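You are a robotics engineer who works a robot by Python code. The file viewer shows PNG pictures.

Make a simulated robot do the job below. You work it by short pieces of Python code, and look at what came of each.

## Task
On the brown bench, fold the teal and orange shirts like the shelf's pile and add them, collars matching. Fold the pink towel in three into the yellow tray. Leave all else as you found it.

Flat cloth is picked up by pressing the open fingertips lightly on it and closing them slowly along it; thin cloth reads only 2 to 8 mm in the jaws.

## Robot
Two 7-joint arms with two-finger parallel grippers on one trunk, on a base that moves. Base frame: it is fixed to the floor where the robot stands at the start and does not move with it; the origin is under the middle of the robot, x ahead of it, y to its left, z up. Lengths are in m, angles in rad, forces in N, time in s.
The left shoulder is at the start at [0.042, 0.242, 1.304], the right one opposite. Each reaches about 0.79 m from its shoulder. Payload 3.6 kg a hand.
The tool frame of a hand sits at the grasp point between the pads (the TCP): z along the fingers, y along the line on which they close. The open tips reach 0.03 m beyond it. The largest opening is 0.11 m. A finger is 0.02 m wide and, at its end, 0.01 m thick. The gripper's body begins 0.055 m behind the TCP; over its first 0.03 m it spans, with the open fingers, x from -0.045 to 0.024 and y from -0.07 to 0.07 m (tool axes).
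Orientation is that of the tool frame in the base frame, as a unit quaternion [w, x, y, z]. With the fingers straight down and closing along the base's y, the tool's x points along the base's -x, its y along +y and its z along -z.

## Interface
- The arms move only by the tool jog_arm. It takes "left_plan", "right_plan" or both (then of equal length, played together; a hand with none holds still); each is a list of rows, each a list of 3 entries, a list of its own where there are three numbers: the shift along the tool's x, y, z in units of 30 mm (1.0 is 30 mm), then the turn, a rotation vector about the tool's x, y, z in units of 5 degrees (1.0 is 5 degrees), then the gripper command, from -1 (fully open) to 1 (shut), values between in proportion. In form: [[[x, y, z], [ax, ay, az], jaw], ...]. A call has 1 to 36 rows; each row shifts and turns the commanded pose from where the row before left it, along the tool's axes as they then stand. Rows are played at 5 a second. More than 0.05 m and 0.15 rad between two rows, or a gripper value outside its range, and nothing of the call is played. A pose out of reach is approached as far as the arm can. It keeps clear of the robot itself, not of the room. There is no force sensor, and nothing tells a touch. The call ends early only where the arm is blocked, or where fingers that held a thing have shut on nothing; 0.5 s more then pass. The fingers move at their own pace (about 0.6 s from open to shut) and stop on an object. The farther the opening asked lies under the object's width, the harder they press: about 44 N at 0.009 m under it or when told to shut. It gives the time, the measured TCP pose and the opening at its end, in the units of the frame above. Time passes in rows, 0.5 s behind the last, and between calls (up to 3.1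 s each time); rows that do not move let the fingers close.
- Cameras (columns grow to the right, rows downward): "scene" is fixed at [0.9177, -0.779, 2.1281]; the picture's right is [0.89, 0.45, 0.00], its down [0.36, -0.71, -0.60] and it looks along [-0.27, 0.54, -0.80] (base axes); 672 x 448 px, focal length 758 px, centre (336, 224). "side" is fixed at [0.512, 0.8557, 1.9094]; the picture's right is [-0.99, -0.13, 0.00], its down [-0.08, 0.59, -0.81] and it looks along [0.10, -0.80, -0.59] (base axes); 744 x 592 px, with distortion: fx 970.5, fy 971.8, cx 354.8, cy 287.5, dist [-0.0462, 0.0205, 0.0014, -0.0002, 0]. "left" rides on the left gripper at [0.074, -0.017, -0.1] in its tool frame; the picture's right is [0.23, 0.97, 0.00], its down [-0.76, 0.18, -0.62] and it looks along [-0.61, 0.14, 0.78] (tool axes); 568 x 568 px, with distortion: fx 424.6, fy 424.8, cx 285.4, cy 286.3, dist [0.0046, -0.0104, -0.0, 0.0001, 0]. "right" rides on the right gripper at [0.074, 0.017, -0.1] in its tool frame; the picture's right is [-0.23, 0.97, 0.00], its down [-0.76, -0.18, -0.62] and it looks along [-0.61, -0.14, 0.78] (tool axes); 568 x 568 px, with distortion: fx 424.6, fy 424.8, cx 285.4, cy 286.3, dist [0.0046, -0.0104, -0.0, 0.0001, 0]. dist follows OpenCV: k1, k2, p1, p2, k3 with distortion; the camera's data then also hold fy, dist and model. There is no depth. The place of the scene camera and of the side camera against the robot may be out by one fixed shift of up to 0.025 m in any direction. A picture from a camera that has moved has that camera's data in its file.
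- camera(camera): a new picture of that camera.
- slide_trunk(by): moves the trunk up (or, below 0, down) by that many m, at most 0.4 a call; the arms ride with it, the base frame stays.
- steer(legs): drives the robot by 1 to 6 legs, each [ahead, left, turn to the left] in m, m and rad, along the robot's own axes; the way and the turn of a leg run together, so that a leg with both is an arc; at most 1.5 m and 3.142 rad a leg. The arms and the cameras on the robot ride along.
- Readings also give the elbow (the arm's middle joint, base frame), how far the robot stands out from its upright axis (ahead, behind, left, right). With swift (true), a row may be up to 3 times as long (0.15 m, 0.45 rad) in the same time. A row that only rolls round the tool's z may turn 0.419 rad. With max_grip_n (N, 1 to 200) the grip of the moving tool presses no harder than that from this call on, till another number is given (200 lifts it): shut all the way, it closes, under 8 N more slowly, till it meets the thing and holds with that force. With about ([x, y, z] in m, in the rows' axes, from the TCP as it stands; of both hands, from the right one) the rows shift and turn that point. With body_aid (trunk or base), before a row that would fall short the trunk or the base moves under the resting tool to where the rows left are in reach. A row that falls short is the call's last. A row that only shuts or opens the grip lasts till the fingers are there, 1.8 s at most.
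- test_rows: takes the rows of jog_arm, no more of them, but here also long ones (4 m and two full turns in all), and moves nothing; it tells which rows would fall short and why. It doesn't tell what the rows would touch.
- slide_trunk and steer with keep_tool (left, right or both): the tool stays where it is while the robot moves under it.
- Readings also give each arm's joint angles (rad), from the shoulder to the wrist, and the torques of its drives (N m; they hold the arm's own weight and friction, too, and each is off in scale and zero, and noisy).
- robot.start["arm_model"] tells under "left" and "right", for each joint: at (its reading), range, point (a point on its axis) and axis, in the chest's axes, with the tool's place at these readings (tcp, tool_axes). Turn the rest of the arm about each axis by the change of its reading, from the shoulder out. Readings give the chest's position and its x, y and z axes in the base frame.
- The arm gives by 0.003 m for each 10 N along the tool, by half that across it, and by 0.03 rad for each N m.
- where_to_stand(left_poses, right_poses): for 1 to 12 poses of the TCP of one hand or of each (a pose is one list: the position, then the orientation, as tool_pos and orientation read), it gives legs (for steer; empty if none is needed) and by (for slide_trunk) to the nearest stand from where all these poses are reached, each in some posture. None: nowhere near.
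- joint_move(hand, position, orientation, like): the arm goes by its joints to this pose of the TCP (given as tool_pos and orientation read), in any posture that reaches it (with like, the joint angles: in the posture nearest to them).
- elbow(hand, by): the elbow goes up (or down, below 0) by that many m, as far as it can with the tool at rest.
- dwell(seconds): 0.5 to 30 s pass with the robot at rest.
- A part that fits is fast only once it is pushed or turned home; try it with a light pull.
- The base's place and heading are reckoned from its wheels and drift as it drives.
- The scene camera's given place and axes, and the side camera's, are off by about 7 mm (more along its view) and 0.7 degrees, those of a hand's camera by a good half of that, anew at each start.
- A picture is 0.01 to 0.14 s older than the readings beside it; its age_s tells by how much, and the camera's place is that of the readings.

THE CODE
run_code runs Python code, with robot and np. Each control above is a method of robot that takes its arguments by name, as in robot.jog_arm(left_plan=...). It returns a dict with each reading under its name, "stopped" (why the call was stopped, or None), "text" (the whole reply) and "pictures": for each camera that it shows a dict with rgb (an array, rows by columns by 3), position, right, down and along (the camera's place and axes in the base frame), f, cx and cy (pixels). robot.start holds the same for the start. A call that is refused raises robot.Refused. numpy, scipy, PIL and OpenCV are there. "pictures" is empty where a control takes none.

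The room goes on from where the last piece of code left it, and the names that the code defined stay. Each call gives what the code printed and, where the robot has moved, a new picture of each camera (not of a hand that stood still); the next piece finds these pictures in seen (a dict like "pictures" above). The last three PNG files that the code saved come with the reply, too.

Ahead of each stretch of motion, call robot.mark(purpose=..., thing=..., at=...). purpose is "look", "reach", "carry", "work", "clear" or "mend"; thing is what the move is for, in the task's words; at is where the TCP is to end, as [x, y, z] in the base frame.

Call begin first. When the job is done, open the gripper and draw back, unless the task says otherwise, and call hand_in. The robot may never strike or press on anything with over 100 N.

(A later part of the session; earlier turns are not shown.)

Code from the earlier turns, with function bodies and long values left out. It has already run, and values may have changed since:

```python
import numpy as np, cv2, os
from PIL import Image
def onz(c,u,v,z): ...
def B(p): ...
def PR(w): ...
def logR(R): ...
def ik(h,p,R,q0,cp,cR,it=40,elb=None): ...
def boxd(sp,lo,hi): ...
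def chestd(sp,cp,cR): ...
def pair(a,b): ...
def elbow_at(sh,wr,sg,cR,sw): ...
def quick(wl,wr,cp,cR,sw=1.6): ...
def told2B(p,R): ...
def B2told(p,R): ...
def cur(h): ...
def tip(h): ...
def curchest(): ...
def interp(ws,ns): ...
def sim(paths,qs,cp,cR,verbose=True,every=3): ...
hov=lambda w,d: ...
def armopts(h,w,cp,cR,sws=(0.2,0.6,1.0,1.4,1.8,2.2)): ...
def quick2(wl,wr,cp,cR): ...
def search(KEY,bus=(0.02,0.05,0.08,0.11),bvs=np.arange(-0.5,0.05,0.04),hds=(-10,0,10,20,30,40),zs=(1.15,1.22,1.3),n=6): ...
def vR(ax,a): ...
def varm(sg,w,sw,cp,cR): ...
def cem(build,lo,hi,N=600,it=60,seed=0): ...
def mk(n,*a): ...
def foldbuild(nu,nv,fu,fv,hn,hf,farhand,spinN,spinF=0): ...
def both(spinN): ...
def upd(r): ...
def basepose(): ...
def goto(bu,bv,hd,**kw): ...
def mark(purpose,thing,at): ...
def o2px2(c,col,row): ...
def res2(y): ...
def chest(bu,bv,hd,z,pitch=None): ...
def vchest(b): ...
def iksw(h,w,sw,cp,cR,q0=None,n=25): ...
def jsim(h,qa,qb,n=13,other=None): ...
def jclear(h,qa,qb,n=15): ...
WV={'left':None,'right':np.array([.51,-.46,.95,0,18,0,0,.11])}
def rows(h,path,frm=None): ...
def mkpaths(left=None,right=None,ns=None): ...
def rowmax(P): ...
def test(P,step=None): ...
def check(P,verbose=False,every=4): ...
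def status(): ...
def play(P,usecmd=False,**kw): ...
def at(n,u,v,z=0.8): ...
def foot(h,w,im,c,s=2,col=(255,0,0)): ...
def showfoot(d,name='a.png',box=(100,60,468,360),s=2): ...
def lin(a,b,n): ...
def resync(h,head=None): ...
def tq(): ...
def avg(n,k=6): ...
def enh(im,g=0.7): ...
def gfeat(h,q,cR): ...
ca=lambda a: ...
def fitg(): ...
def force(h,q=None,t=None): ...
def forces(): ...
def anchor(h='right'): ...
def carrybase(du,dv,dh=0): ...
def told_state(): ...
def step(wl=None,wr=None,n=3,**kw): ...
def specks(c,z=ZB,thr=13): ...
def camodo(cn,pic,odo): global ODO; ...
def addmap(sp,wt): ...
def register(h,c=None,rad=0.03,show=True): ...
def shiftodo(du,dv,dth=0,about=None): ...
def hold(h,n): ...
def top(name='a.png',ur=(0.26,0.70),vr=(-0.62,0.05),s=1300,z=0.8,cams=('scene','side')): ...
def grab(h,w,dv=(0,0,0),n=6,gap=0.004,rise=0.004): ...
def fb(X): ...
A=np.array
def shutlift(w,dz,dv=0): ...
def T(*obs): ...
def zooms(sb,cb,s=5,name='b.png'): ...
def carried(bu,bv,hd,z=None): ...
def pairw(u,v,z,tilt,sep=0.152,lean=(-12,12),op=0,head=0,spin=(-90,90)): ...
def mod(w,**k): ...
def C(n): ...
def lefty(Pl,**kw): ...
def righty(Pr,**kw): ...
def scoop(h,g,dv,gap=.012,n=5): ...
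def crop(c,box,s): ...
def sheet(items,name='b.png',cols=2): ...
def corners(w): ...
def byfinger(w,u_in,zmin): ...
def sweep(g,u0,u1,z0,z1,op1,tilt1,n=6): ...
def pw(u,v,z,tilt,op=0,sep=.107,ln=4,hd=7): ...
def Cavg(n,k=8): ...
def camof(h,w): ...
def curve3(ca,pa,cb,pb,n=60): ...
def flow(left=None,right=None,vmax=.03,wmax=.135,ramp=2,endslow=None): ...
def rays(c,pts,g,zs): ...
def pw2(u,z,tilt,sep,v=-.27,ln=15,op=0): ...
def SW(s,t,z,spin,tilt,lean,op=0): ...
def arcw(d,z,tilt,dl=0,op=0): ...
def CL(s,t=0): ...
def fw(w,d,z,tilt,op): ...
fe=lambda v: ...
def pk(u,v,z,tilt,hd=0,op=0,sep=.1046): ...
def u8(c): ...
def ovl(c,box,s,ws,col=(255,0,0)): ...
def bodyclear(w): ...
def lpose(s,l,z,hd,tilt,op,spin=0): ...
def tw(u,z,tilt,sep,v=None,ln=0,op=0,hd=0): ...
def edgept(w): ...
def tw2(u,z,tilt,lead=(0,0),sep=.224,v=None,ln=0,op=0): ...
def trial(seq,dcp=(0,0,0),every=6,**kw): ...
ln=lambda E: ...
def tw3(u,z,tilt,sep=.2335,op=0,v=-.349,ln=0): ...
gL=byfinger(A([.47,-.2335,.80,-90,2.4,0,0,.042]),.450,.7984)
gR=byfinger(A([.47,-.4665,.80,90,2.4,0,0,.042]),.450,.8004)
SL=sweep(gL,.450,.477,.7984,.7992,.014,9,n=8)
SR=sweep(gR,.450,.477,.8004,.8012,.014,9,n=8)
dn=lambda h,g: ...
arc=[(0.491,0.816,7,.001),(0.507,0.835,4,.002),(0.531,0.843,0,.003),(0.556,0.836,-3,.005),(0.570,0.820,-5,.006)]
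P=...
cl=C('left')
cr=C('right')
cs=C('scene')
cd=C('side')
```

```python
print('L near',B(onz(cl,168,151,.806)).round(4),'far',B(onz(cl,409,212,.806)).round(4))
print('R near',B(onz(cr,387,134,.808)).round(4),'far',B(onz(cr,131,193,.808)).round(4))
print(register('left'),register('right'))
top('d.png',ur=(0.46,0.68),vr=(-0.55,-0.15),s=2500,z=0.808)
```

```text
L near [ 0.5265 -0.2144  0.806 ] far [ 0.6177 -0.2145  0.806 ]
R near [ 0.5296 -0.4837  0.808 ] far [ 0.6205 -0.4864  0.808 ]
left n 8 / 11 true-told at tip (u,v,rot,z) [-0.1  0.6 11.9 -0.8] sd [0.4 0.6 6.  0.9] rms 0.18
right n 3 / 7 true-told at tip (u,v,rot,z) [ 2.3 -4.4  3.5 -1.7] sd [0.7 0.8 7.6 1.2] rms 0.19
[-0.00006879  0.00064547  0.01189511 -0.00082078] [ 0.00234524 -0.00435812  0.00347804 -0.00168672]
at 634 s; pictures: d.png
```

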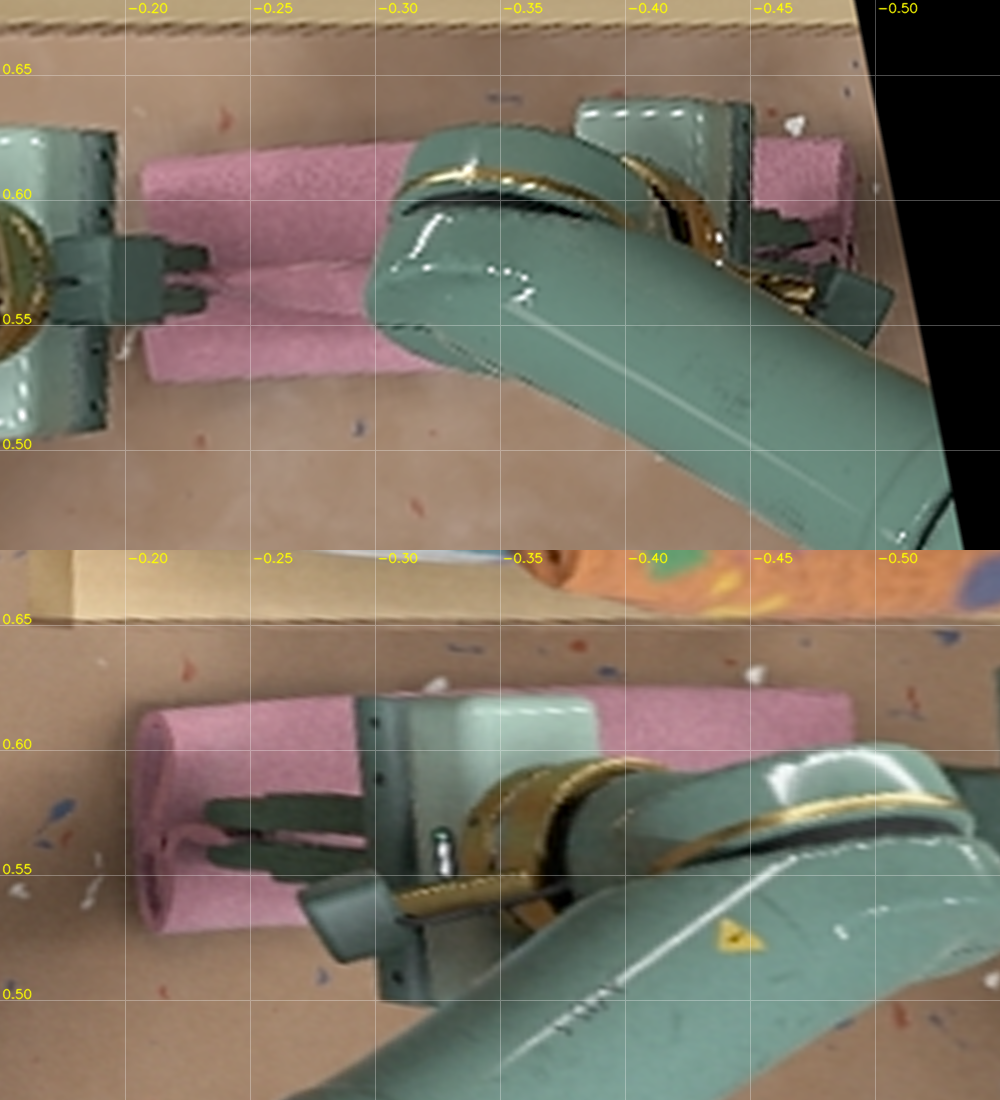

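```python
def rel(w,seq):
    c=corners(mod(w,op=.005));lo=min(c.values(),key=lambda p:p[:,0].mean());u0=lo[[0,2],0].mean();z0=lo[:,2].min();out=[]
    for op,t,du,dz in seq:
        x=mod(w,op=op,tilt=t);lo=min(corners(x).values(),key=lambda p:p[:,0].mean()) if abs(t)>.01 else None
        x[0]+=u0+du-lo[[0,2],0].mean();x[2]+=z0+dz-lo[:,2].min();out.append(x)
    return np.array(out)
seq=[(.013,-3,.001,0),(.022,1,.003,0),(.032,6,.006,0),(.042,11,.010,.001),(.05,16,.014,.002),(.052,19,.017,.004)]
P={'left':rel(WV['left'],seq),'right':rel(WV['right'],seq)}
print(P['left'].round(4));check(P,False)
mark('work','pink towel',[.61,-.349,.83])
r=play(P,usecmd=True)
cl=C('left');cr=C('right');cs=C('scene');cd=C('side')
sheet([(cl,(110,90,410,330),2),(cr,(130,90,430,330),2),(cs,(270,280,400,448),4),(cd,(300,370,470,540),4)],'d.png')
```

```text
[[  0.575   -0.233    0.8199 -90.      -3.       0.       0.       0.013 ]
 [  0.5815  -0.233    0.8205 -90.       1.       0.       0.       0.022 ]
 [  0.5894  -0.233    0.8227 -90.       6.       0.       0.       0.032 ]
 [  0.5981  -0.233    0.8268 -90.      11.       0.       0.       0.042 ]
 [  0.6055  -0.233    0.8313 -90.      16.       0.       0.       0.05  ]
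 [  0.6091  -0.233    0.8353 -90.      19.       0.       0.       0.052 ]]
close: {}
left tip [ 0.6093 -0.2328  0.8352] err mm [ 0.1  0.1 -0.2] deg [ 0.1 -0.1 -0.1] grip 0.0529 elbow [0.4  0.02 1.07] q [1.29, 0.61, -1.47, 1.79, 1.38, -1.66, 0.15]
right tip [ 0.616  -0.4662  0.8382] err mm [ 0.8  0.2 -0.7] deg [ 0.1 -0.3  0.1] grip 0.0529 elbow [ 0.44 -0.73  1.12] q [1.5, 0.46, -1.74, 1.7, 1.44, -1.5, 0.24]
t 635.6 chest [ 0.134 -0.373  1.188]
at 636 s; pictures: scene, right, left, side, d.png
```

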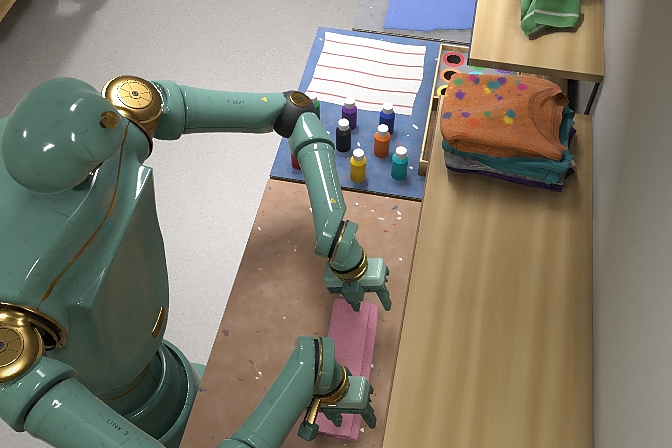

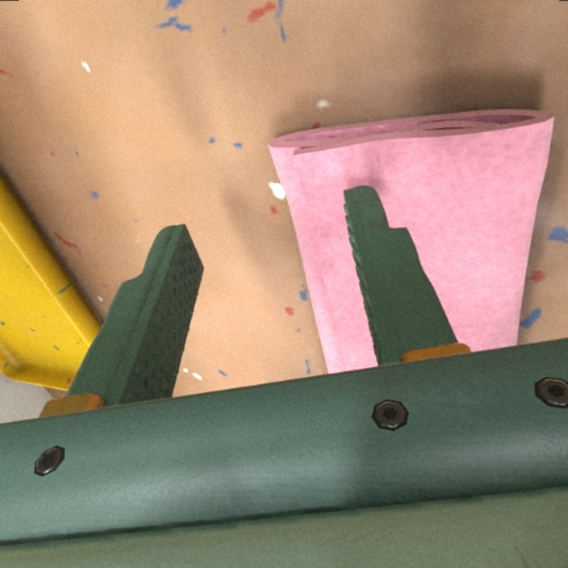

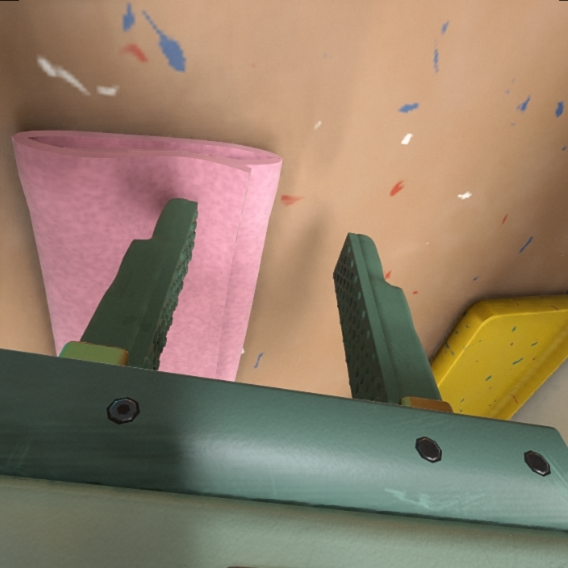

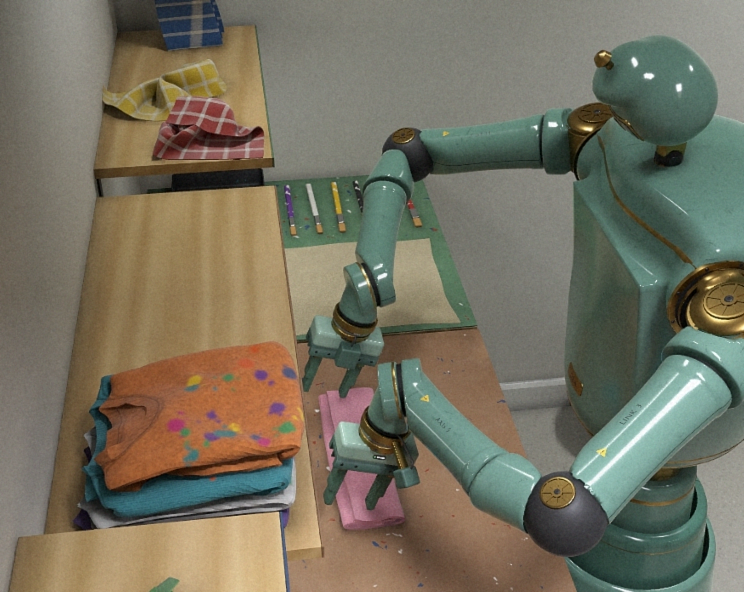

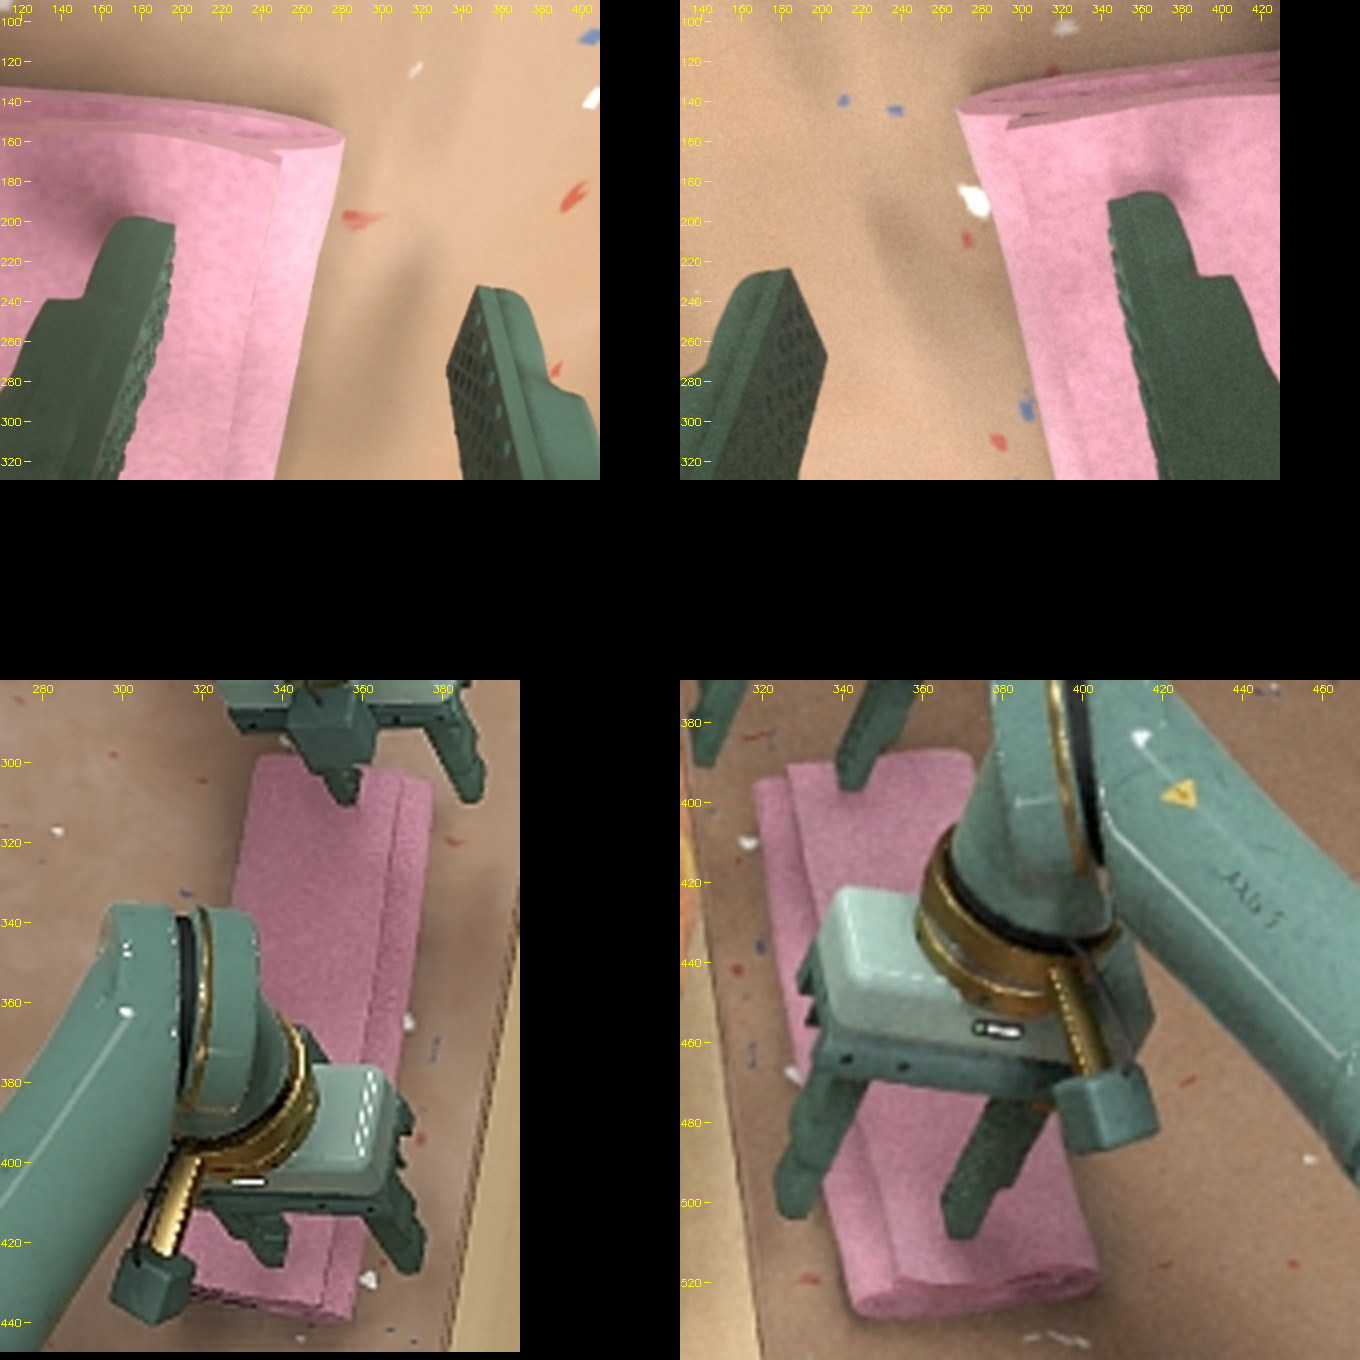

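```python
hL=byfinger(A([.54,-.2395,.82,-90,14,0,0,.042]),.521,.815);hR=byfinger(A([.54,-.4595,.82,90,14,0,0,.042]),.524,.817)
P=flow([mod(WV['left'],du=-.018,dz=.011,op=.049,tilt=17),mod(hL,du=.014,dz=.016),hL],[mod(WV['right'],du=-.02,dz=.011,op=.049,tilt=17),mod(hR,du=.014,dz=.016),hR],vmax=.014)
print(len(P['left']));check(P,False)
mark('reach','pink towel',[.545,-.349,.81])
r=play(P,usecmd=True)
top('d.png',ur=(0.46,0.68),vr=(-0.55,-0.15),s=2500,z=0.81)
```

```text
8
close: {}
left tip [ 0.5416 -0.239   0.8219] err mm [ 0.1  0.5 -0.1] deg [ 0.2 -0.1  0. ] grip 0.0439 elbow [0.39 0.03 1.07] q [1.26, 0.65, -1.52, 1.97, 1.44, -1.74, 0.32]
right tip [ 0.546  -0.46    0.8226] err mm [ 1.5 -0.5 -1.4] deg [-0.1 -0.2  0.1] grip 0.0439 elbow [ 0.43 -0.73  1.11] q [1.48, 0.48, -1.78, 1.88, 1.48, -1.57, 0.41]
t 637.6 chest [ 0.134 -0.373  1.188]
at 638 s; pictures: scene, right, left, side, d.png
```

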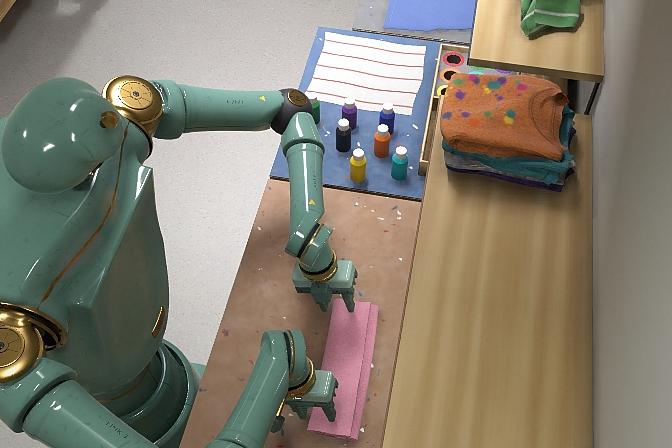

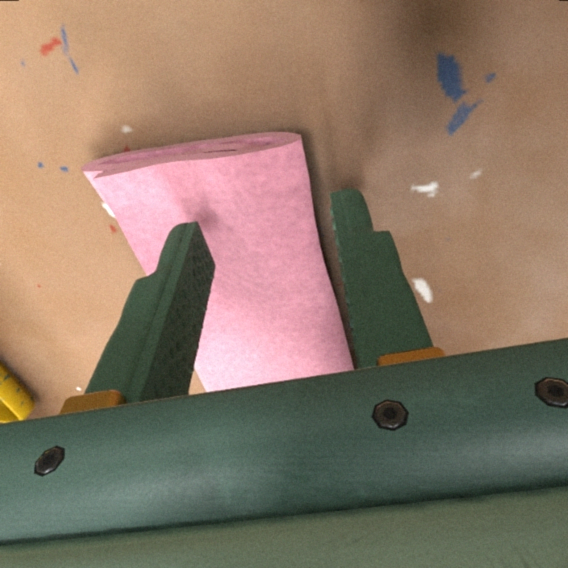

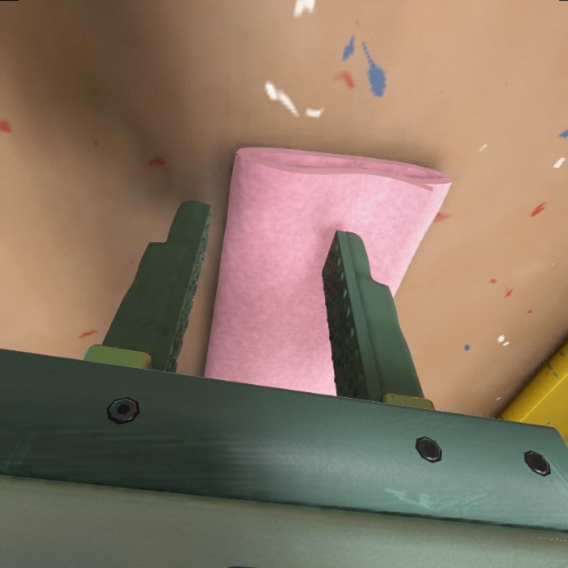

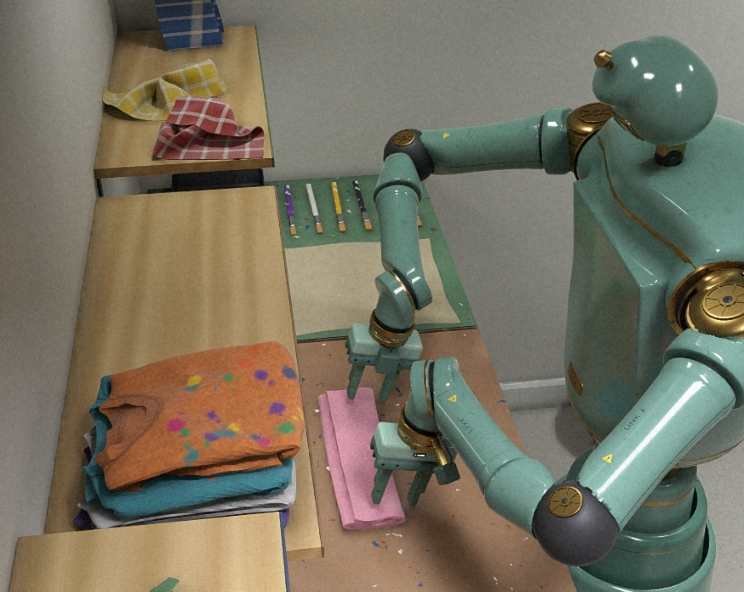

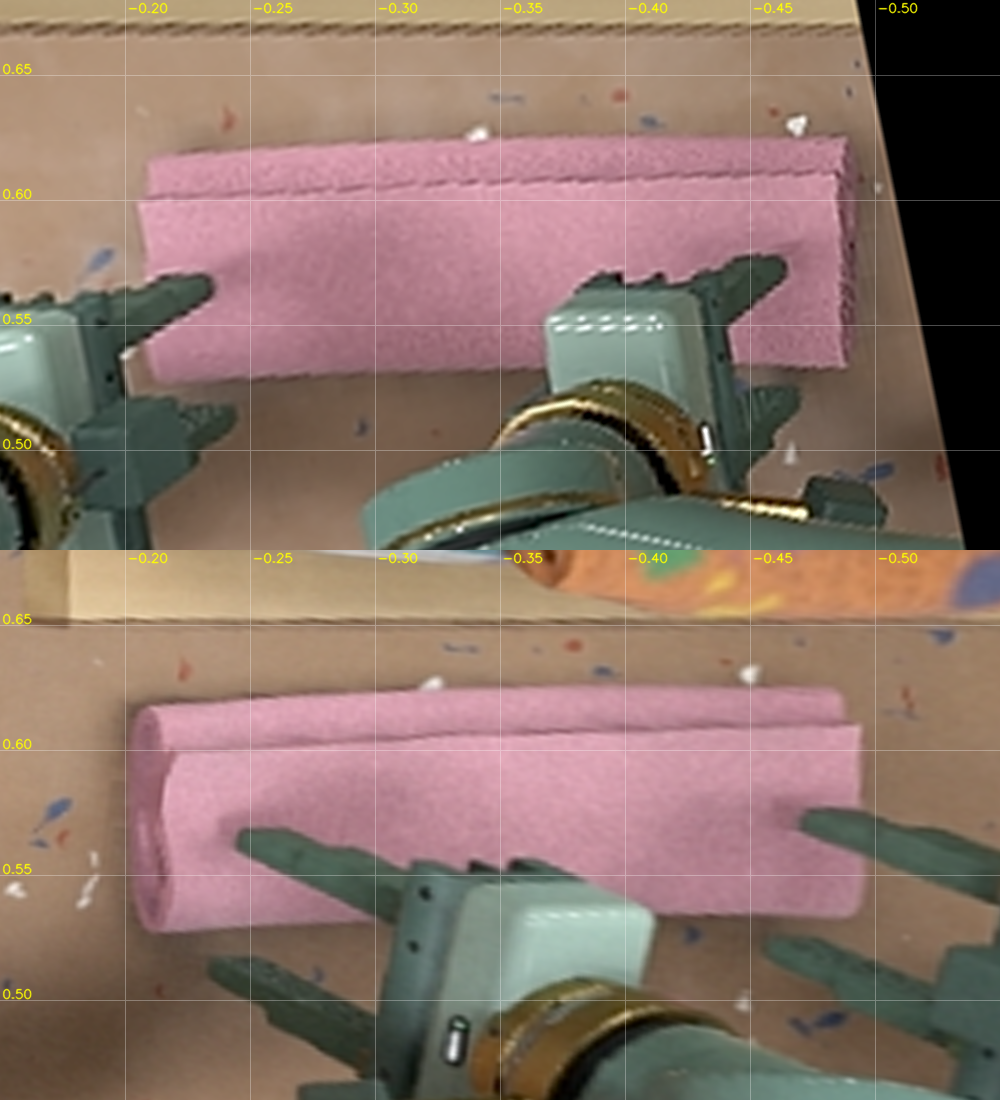

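```python
def two(h,v,un,zlow,uf,zf):
    T_=15.
    for _ in range(30):
        zn=zlow+.008*np.sin(np.radians(T_));T_=.5*T_+.5*np.degrees(np.arctan2(zf-zn,uf-un))
    return A([(un+uf)/2,v,(zn+zf)/2,-90 if h=='left' else 90,T_,0,0,np.hypot(uf-un,zf-zn)])
def pickrows(h,v,u0,z0):
    return np.array([two(h,v,u0+a,z0+b,u0+.041+c,z0+.0115+d) for a,b,c,d in [(0,0,0,0),(.004,0,0,0),(.008,0,0,0),(.012,0,0,.0005),(.016,0,0,.001),(.020,0,0,.002),(.0235,0,0,.003),(.027,.0005,0,.004),(.030,.001,0,.005)]])
KL=pickrows('left',-.2395,.524,.7984);KR=pickrows('right',-.4595,.526,.8010)
print(KL.round(4))
dn=lambda g:np.array([mod(g,dz=.010),mod(g,dz=.004),mod(g,dz=.001),g])
P={'left':np.vstack([dn(KL[0]),KL[1:6]]),'right':np.vstack([dn(KR[0]),KR[1:6]])};check(P,False)
r=play(P,usecmd=True)
cl=C('left');cr=C('right');cd=C('side');cs=C('scene');sheet([(cl,(140,90,440,330),2),(cr,(100,90,400,330),2),(cd,(325,480,425,540),6),(cs,(295,400,375,448),8)],'d.png')
```

```text
[[  0.5445  -0.2395   0.8051 -90.      13.2637   0.       0.       0.0421]
 [  0.5465  -0.2395   0.8051 -90.      14.4127   0.       0.       0.0382]
 [  0.5485  -0.2395   0.8052 -90.      15.7784   0.       0.       0.0343]
 [  0.5505  -0.2395   0.8056 -90.      18.1518   0.       0.       0.0305]
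 [  0.5525  -0.2395   0.8061 -90.      21.0578   0.       0.       0.0268]
 [  0.5545  -0.2395   0.8069 -90.      25.5684   0.       0.       0.0233]
 [  0.5562  -0.2395   0.8077 -90.      30.7467   0.       0.       0.0204]
 [  0.558   -0.2395   0.8088 -90.      36.2588   0.       0.       0.0174]
 [  0.5595  -0.2395   0.8099 -90.      42.5343   0.       0.       0.0149]]
close: {}
left tip [ 0.554  -0.2388  0.8069] err mm [-0.4  0.6  0.1] deg [0.1 0.2 0. ] grip 0.022 elbow [0.38 0.04 1.05] q [1.17, 0.66, -1.55, 2.02, 1.11, -1.68, 0.38]
right tip [ 0.5568 -0.4596  0.8092] err mm [ 0.3 -0.2 -0.3] deg [ 0.1 -0.1  0.1] grip 0.0212 elbow [ 0.43 -0.73  1.09] q [1.42, 0.48, -1.83, 1.94, 1.17, -1.58, 0.56]
t 640.1 chest [ 0.134 -0.373  1.188]
at 640 s; pictures: scene, right, left, side, d.png
```

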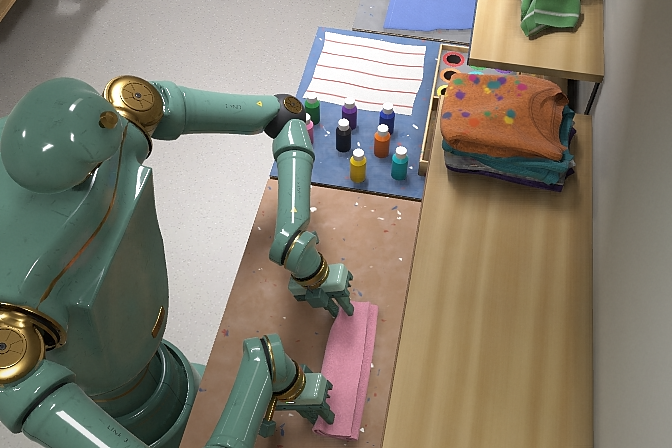

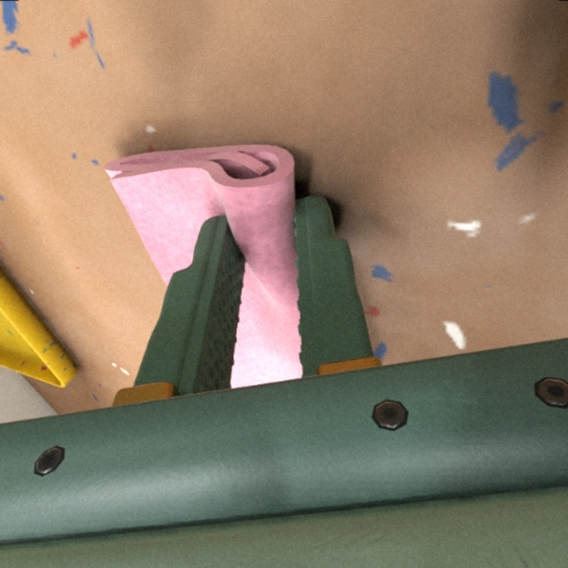

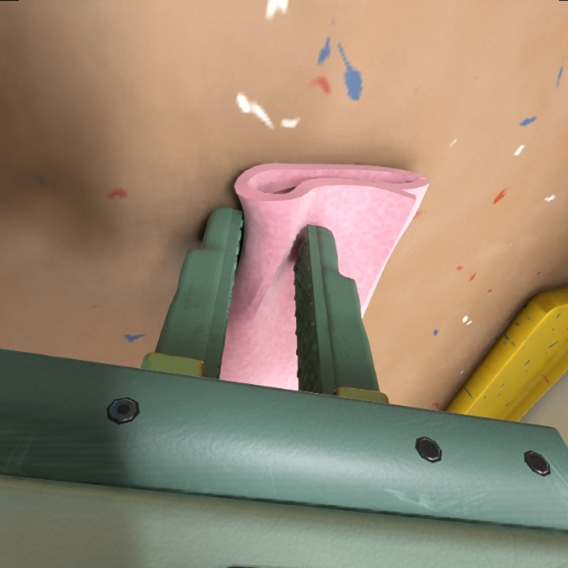

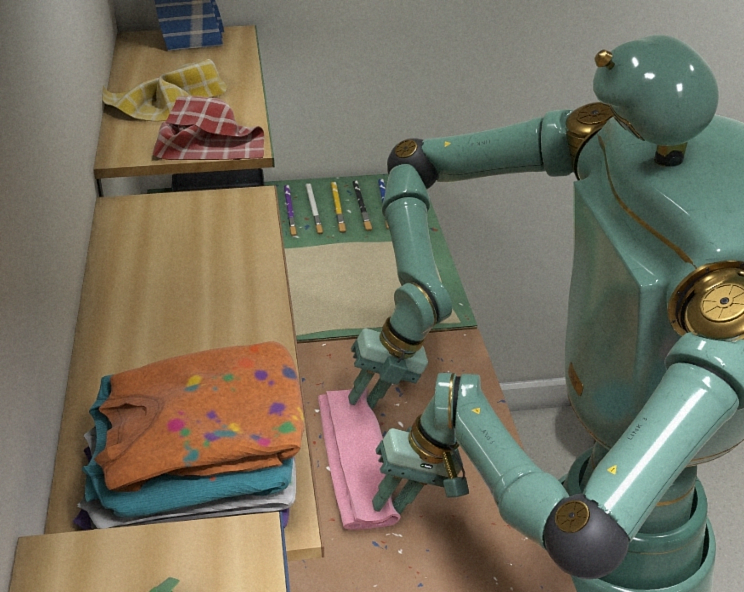

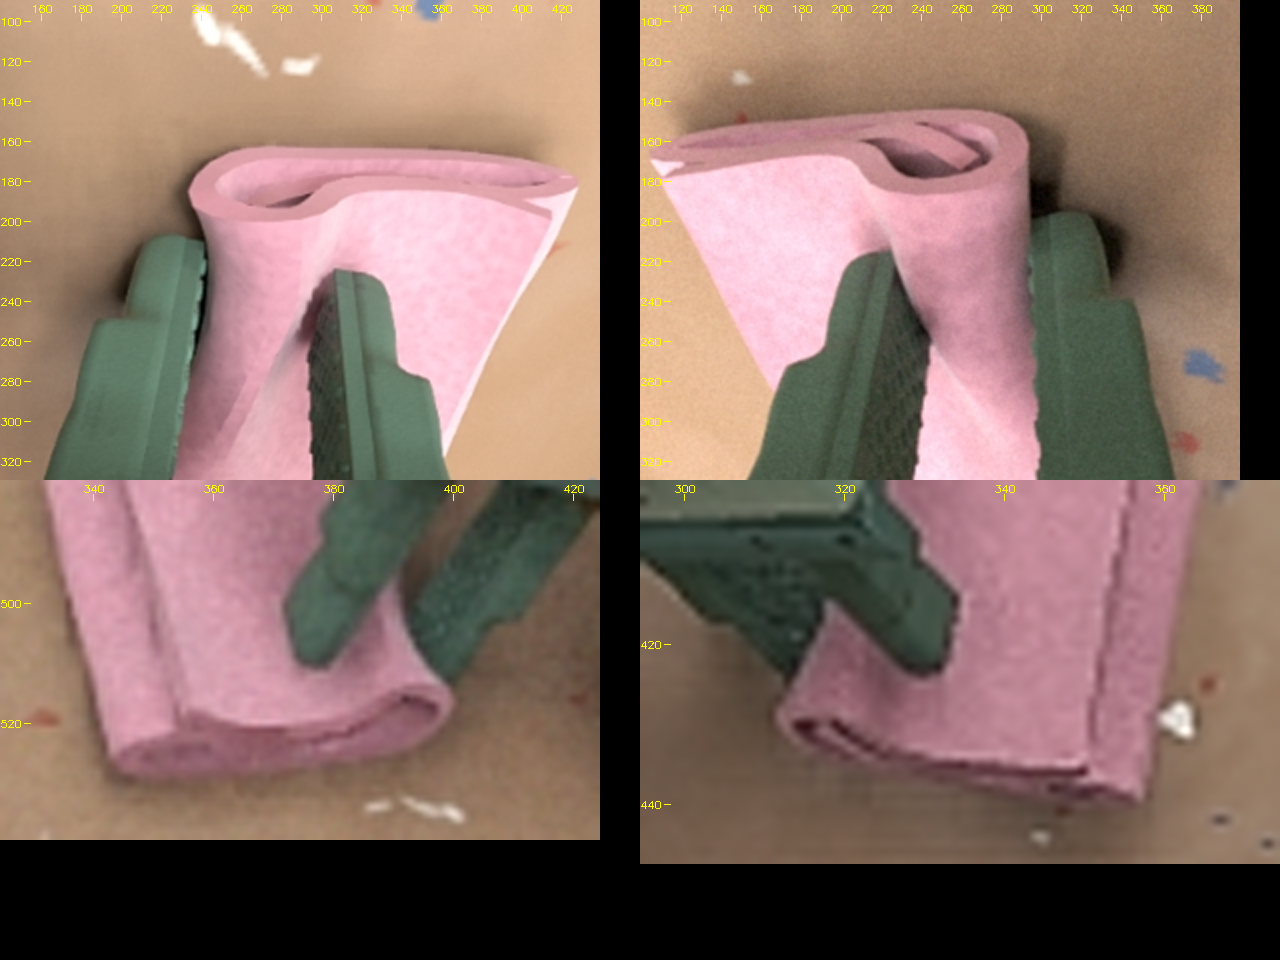

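```python
fin=lambda K:np.vstack([K[6:],[mod(K[-1],dz=.001,op=.0125),mod(K[-1],dz=.0015,op=0),mod(K[-1],dz=.0015,op=0)]])
P={'left':fin(KL),'right':fin(KR)}
r=play(P,usecmd=True)
cl=C('left');cr=C('right');cd=C('side');cs=C('scene');sheet([(cl,(140,90,440,330),2),(cr,(100,90,400,330),2),(cd,(325,480,425,540),6),(cs,(295,400,375,448),8)],'d.png')
```

```text
left tip [ 0.5598 -0.2386  0.8116] err mm [0.3 0.9 0.2] deg [ 0.1 -0.1 -0.1] grip 0.009 elbow [0.36 0.04 1.03] q [1.06, 0.68, -1.61, 2.1, 0.67, -1.7, 0.53]
right tip [ 0.5623 -0.4599  0.8127] err mm [ 0.7 -0.3 -1.4] deg [-0.  -0.2 -0.1] grip 0.013 elbow [ 0.42 -0.73  1.07] q [1.32, 0.48, -1.89, 2.02, 0.8, -1.74, 0.8]
t 642.0 chest [ 0.134 -0.373  1.188]
at 642 s; pictures: scene, right, left, side, d.png
```

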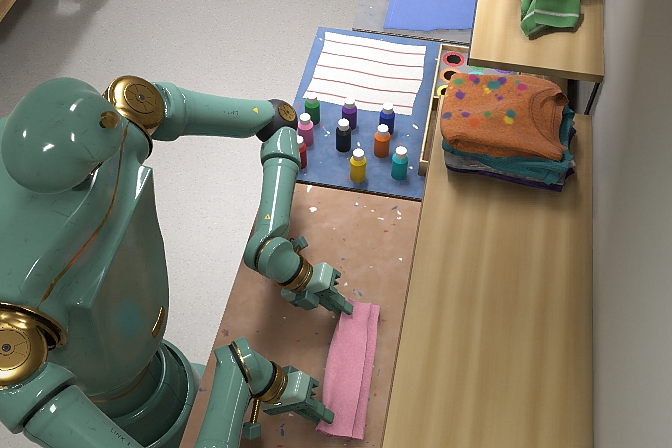

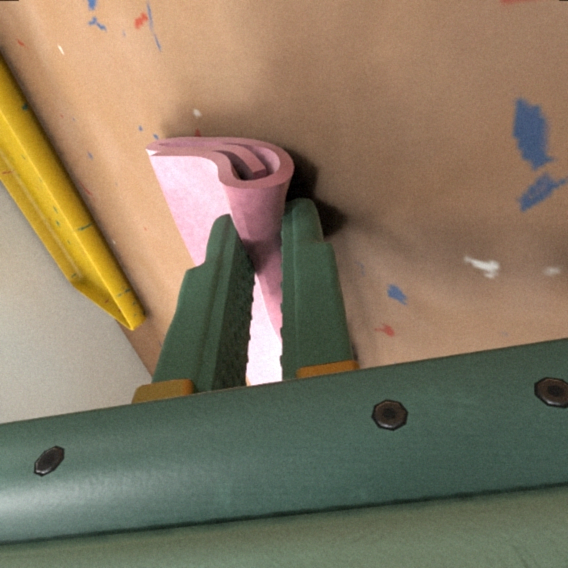

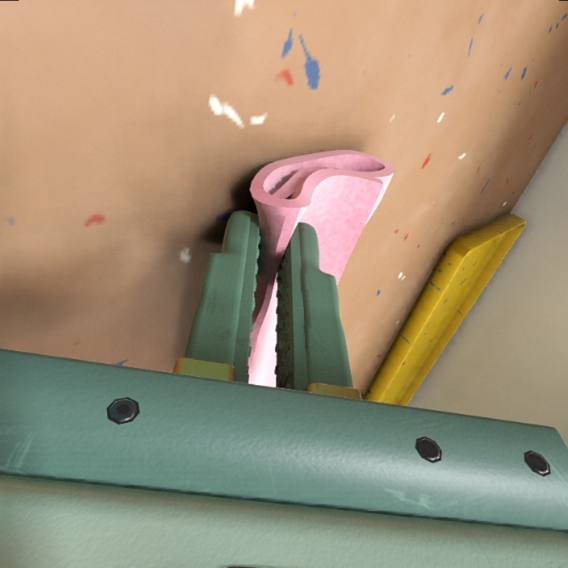

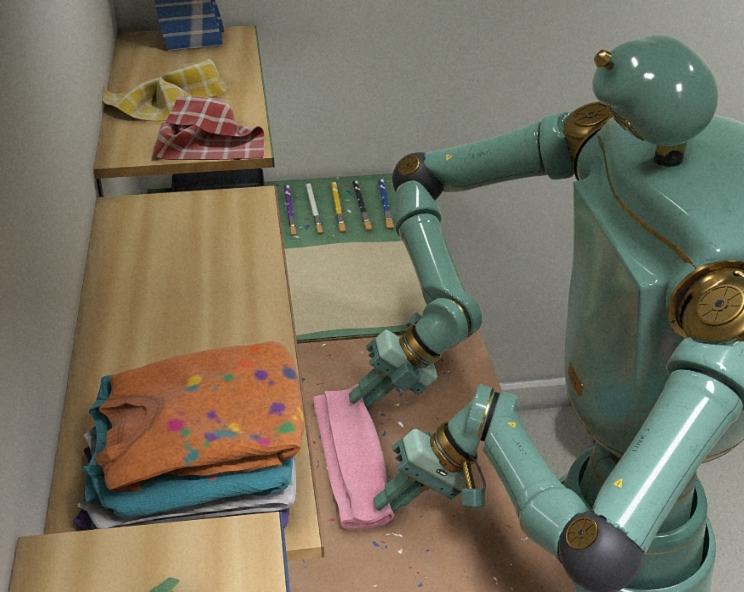

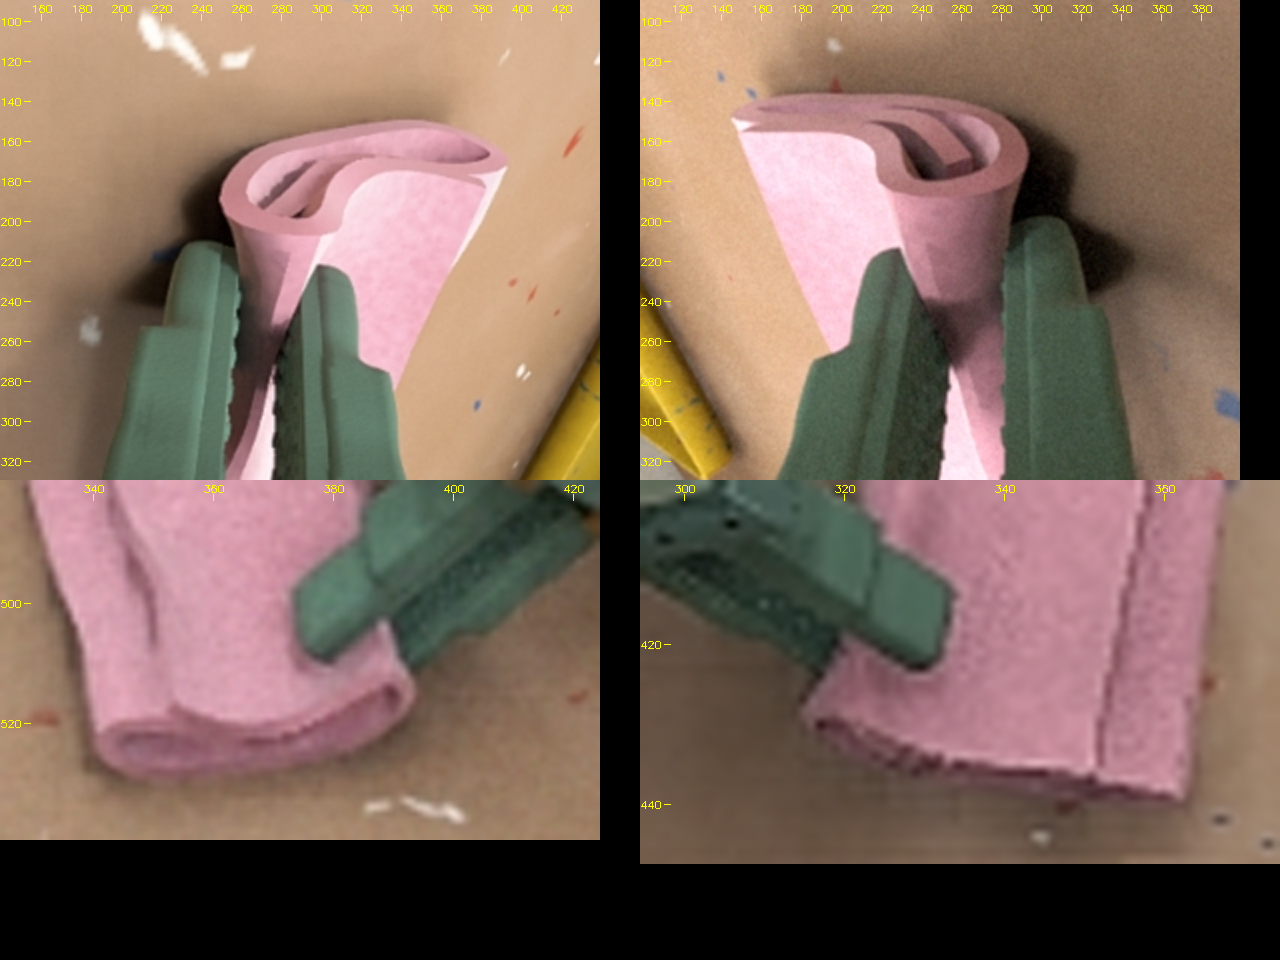

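```python
uL=mod(WV['left'],u=.585,z=.885,tilt=60);uR=mod(WV['right'],u=.587,z=.8875,tilt=60)
P=flow([mod(WV['left'],du=.004,dz=.022,tilt=48),uL],[mod(WV['right'],du=.004,dz=.022,tilt=48),uR],vmax=.012,wmax=.08)
print(len(P['left']));check(P,False)
mark('carry','pink towel',[.835,-.465,.825])
r=play(P,usecmd=True)
cl=C('left');cr=C('right');cd=C('side');cs=C('scene');sheet([(cl,(140,60,440,330),2),(cr,(100,60,400,330),2),(cd,(310,340,440,540),3),(cs,(290,270,410,448),4)],'d.png')
```

```text
8
close: {('left', 'bench'): (0.04, 0), ('right', 'bench'): (0.043, 0)}
left tip [ 0.585  -0.2391  0.8845] err mm [-0.1  0.4 -0.6] deg [ 0.2 -0.3 -0.1] grip 0.0086 elbow [0.36 0.05 1.03] q [1.08, 0.7, -1.6, 2.2, 0.43, -1.82, 0.61]
right tip [ 0.588  -0.4596  0.8864] err mm [ 1.  -0.  -1.2] deg [-0.3 -0.2  0.1] grip 0.0126 elbow [ 0.42 -0.74  1.07] q [1.35, 0.49, -1.88, 2.12, 0.64, -1.96, 0.91]
t 644.1 chest [ 0.134 -0.373  1.188]
at 645 s; pictures: scene, right, left, side, d.png
```

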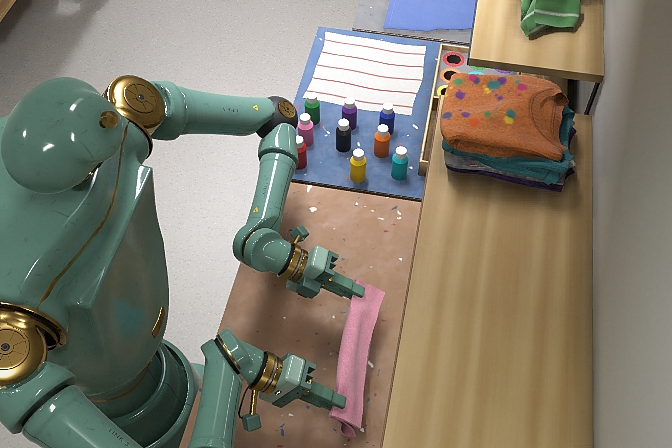

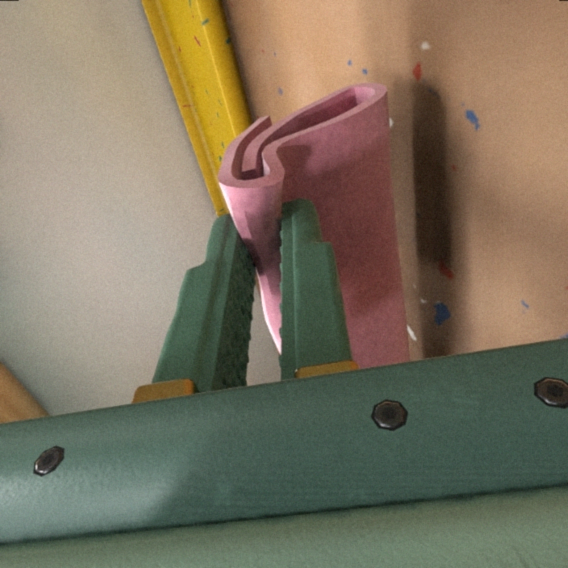

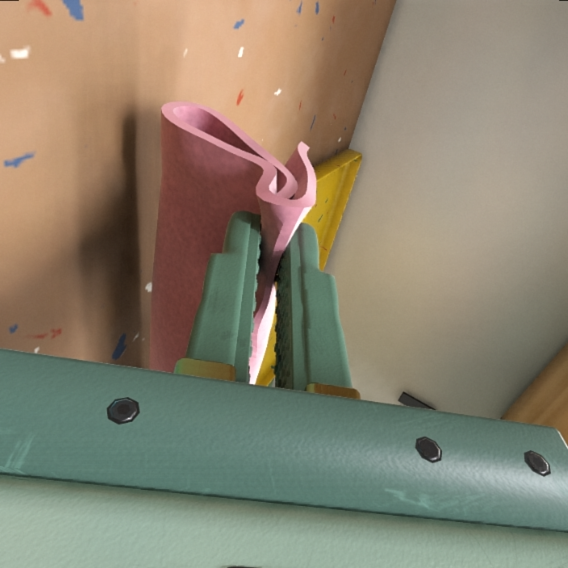

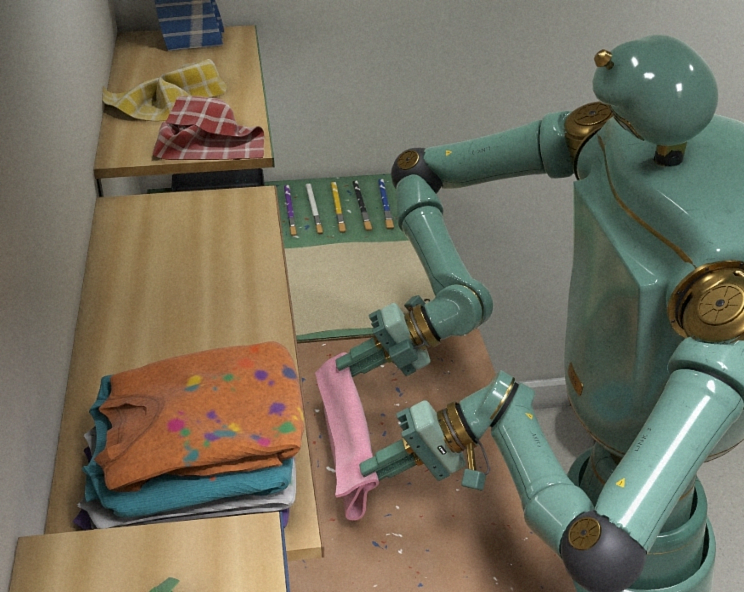

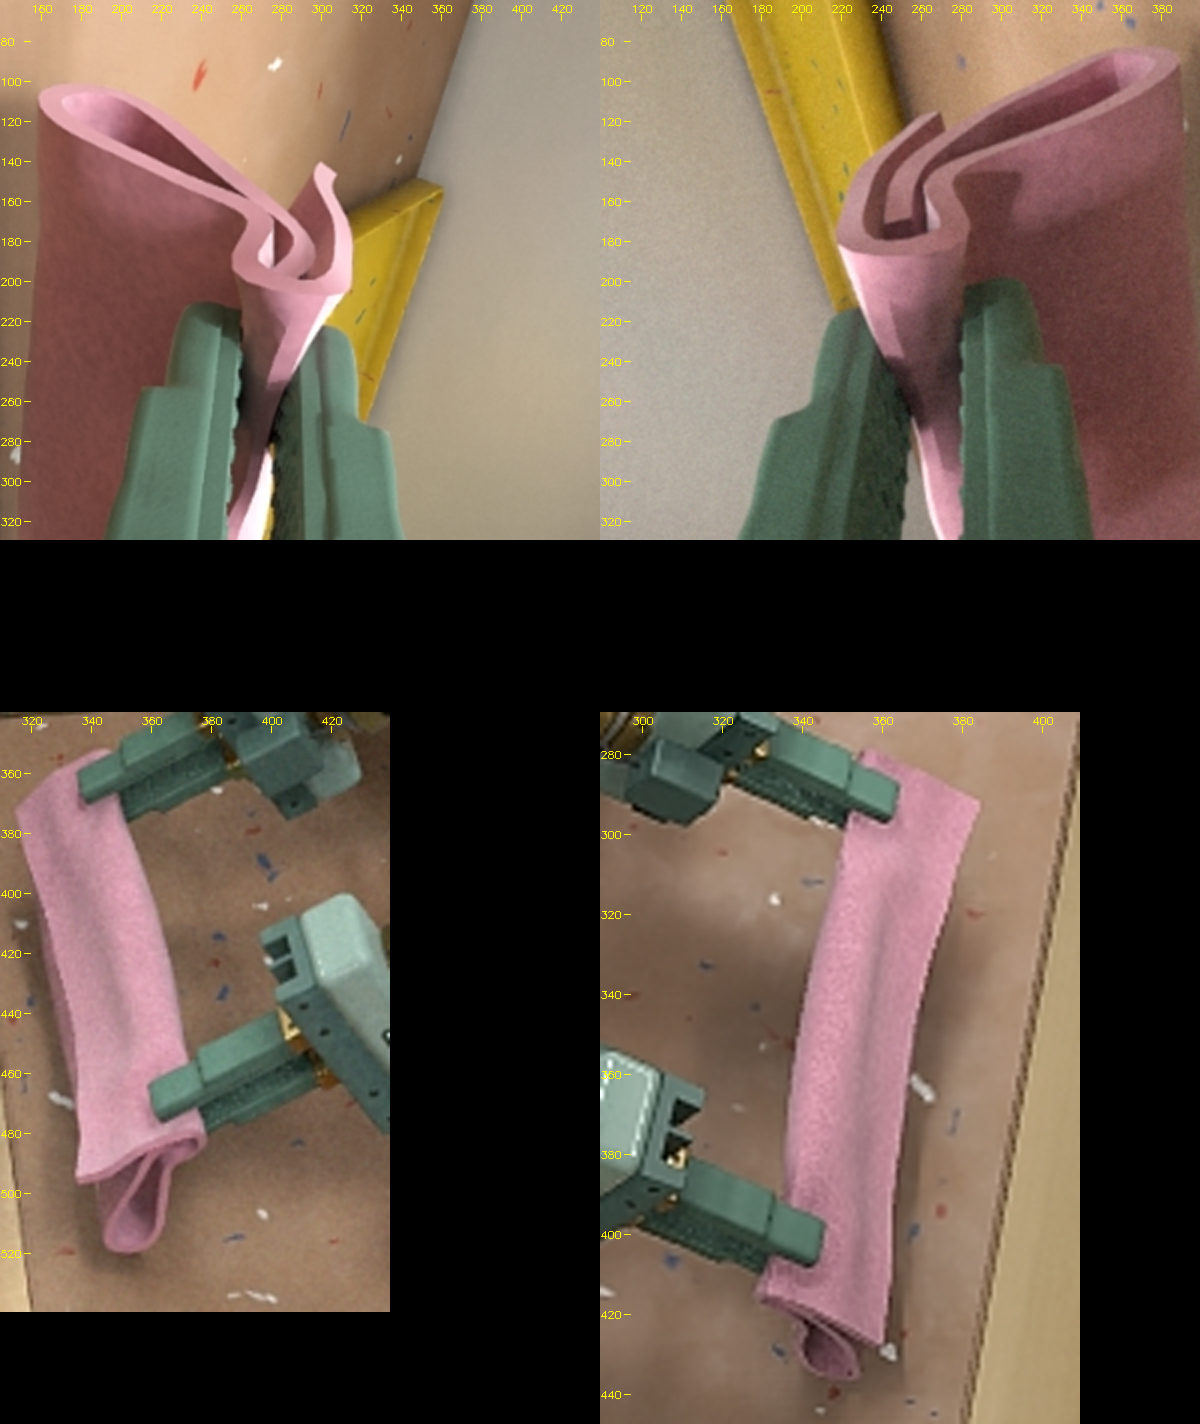

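```python
print(B(onz(cl,361,153,.822)).round(3))
r=carrybase(0,-0.10)
for h in WV: resync(h)
status()
cl=u8(Cavg('left',2));cr=u8(Cavg('right',2));print(register('left',cl),register('right',cr))
cd=C('side');cs=C('scene')
Image.fromarray(np.hstack([ovl(cs,(310,320,390,448),6,WV.values()),ovl(cd,(310,305,390,433),6,WV.values())])).save('d.png')
```

```text
[ 0.89  -0.299  0.822]
base [ 0.082 -0.476 -0.177]
left tip [ 0.5852 -0.3424  0.8844] err mm [-0.  0. -0.] deg [0. 0. 0.] grip 0.0086 elbow [ 0.36 -0.06  1.03] q [1.08, 0.7, -1.6, 2.2, 0.43, -1.82, 0.61]
right tip [ 0.5878 -0.5628  0.8862] err mm [-0.  0. -0.] deg [0. 0. 0.] grip 0.0126 elbow [ 0.42 -0.84  1.07] q [1.35, 0.49, -1.88, 2.12, 0.64, -1.96, 0.91]
t 646.5 chest [ 0.134 -0.476  1.188]
left n 1 / 7 true-told at tip (u,v,rot,z) [-21.1  10.6   0.    0. ] sd [ 2.7  4.3 15.   4. ] rms 0.0
right n 4 / 5 true-told at tip (u,v,rot,z) [-0.7 -2.6  2.   0.4] sd [ 3.7  2.1 12.6  2. ] rms 2.02
[-0.02109952  0.01061553  0.          0.        ] [-0.00065371 -0.00261746  0.00196656  0.00036444]
at 647 s; pictures: scene, right, left, side, d.png
```

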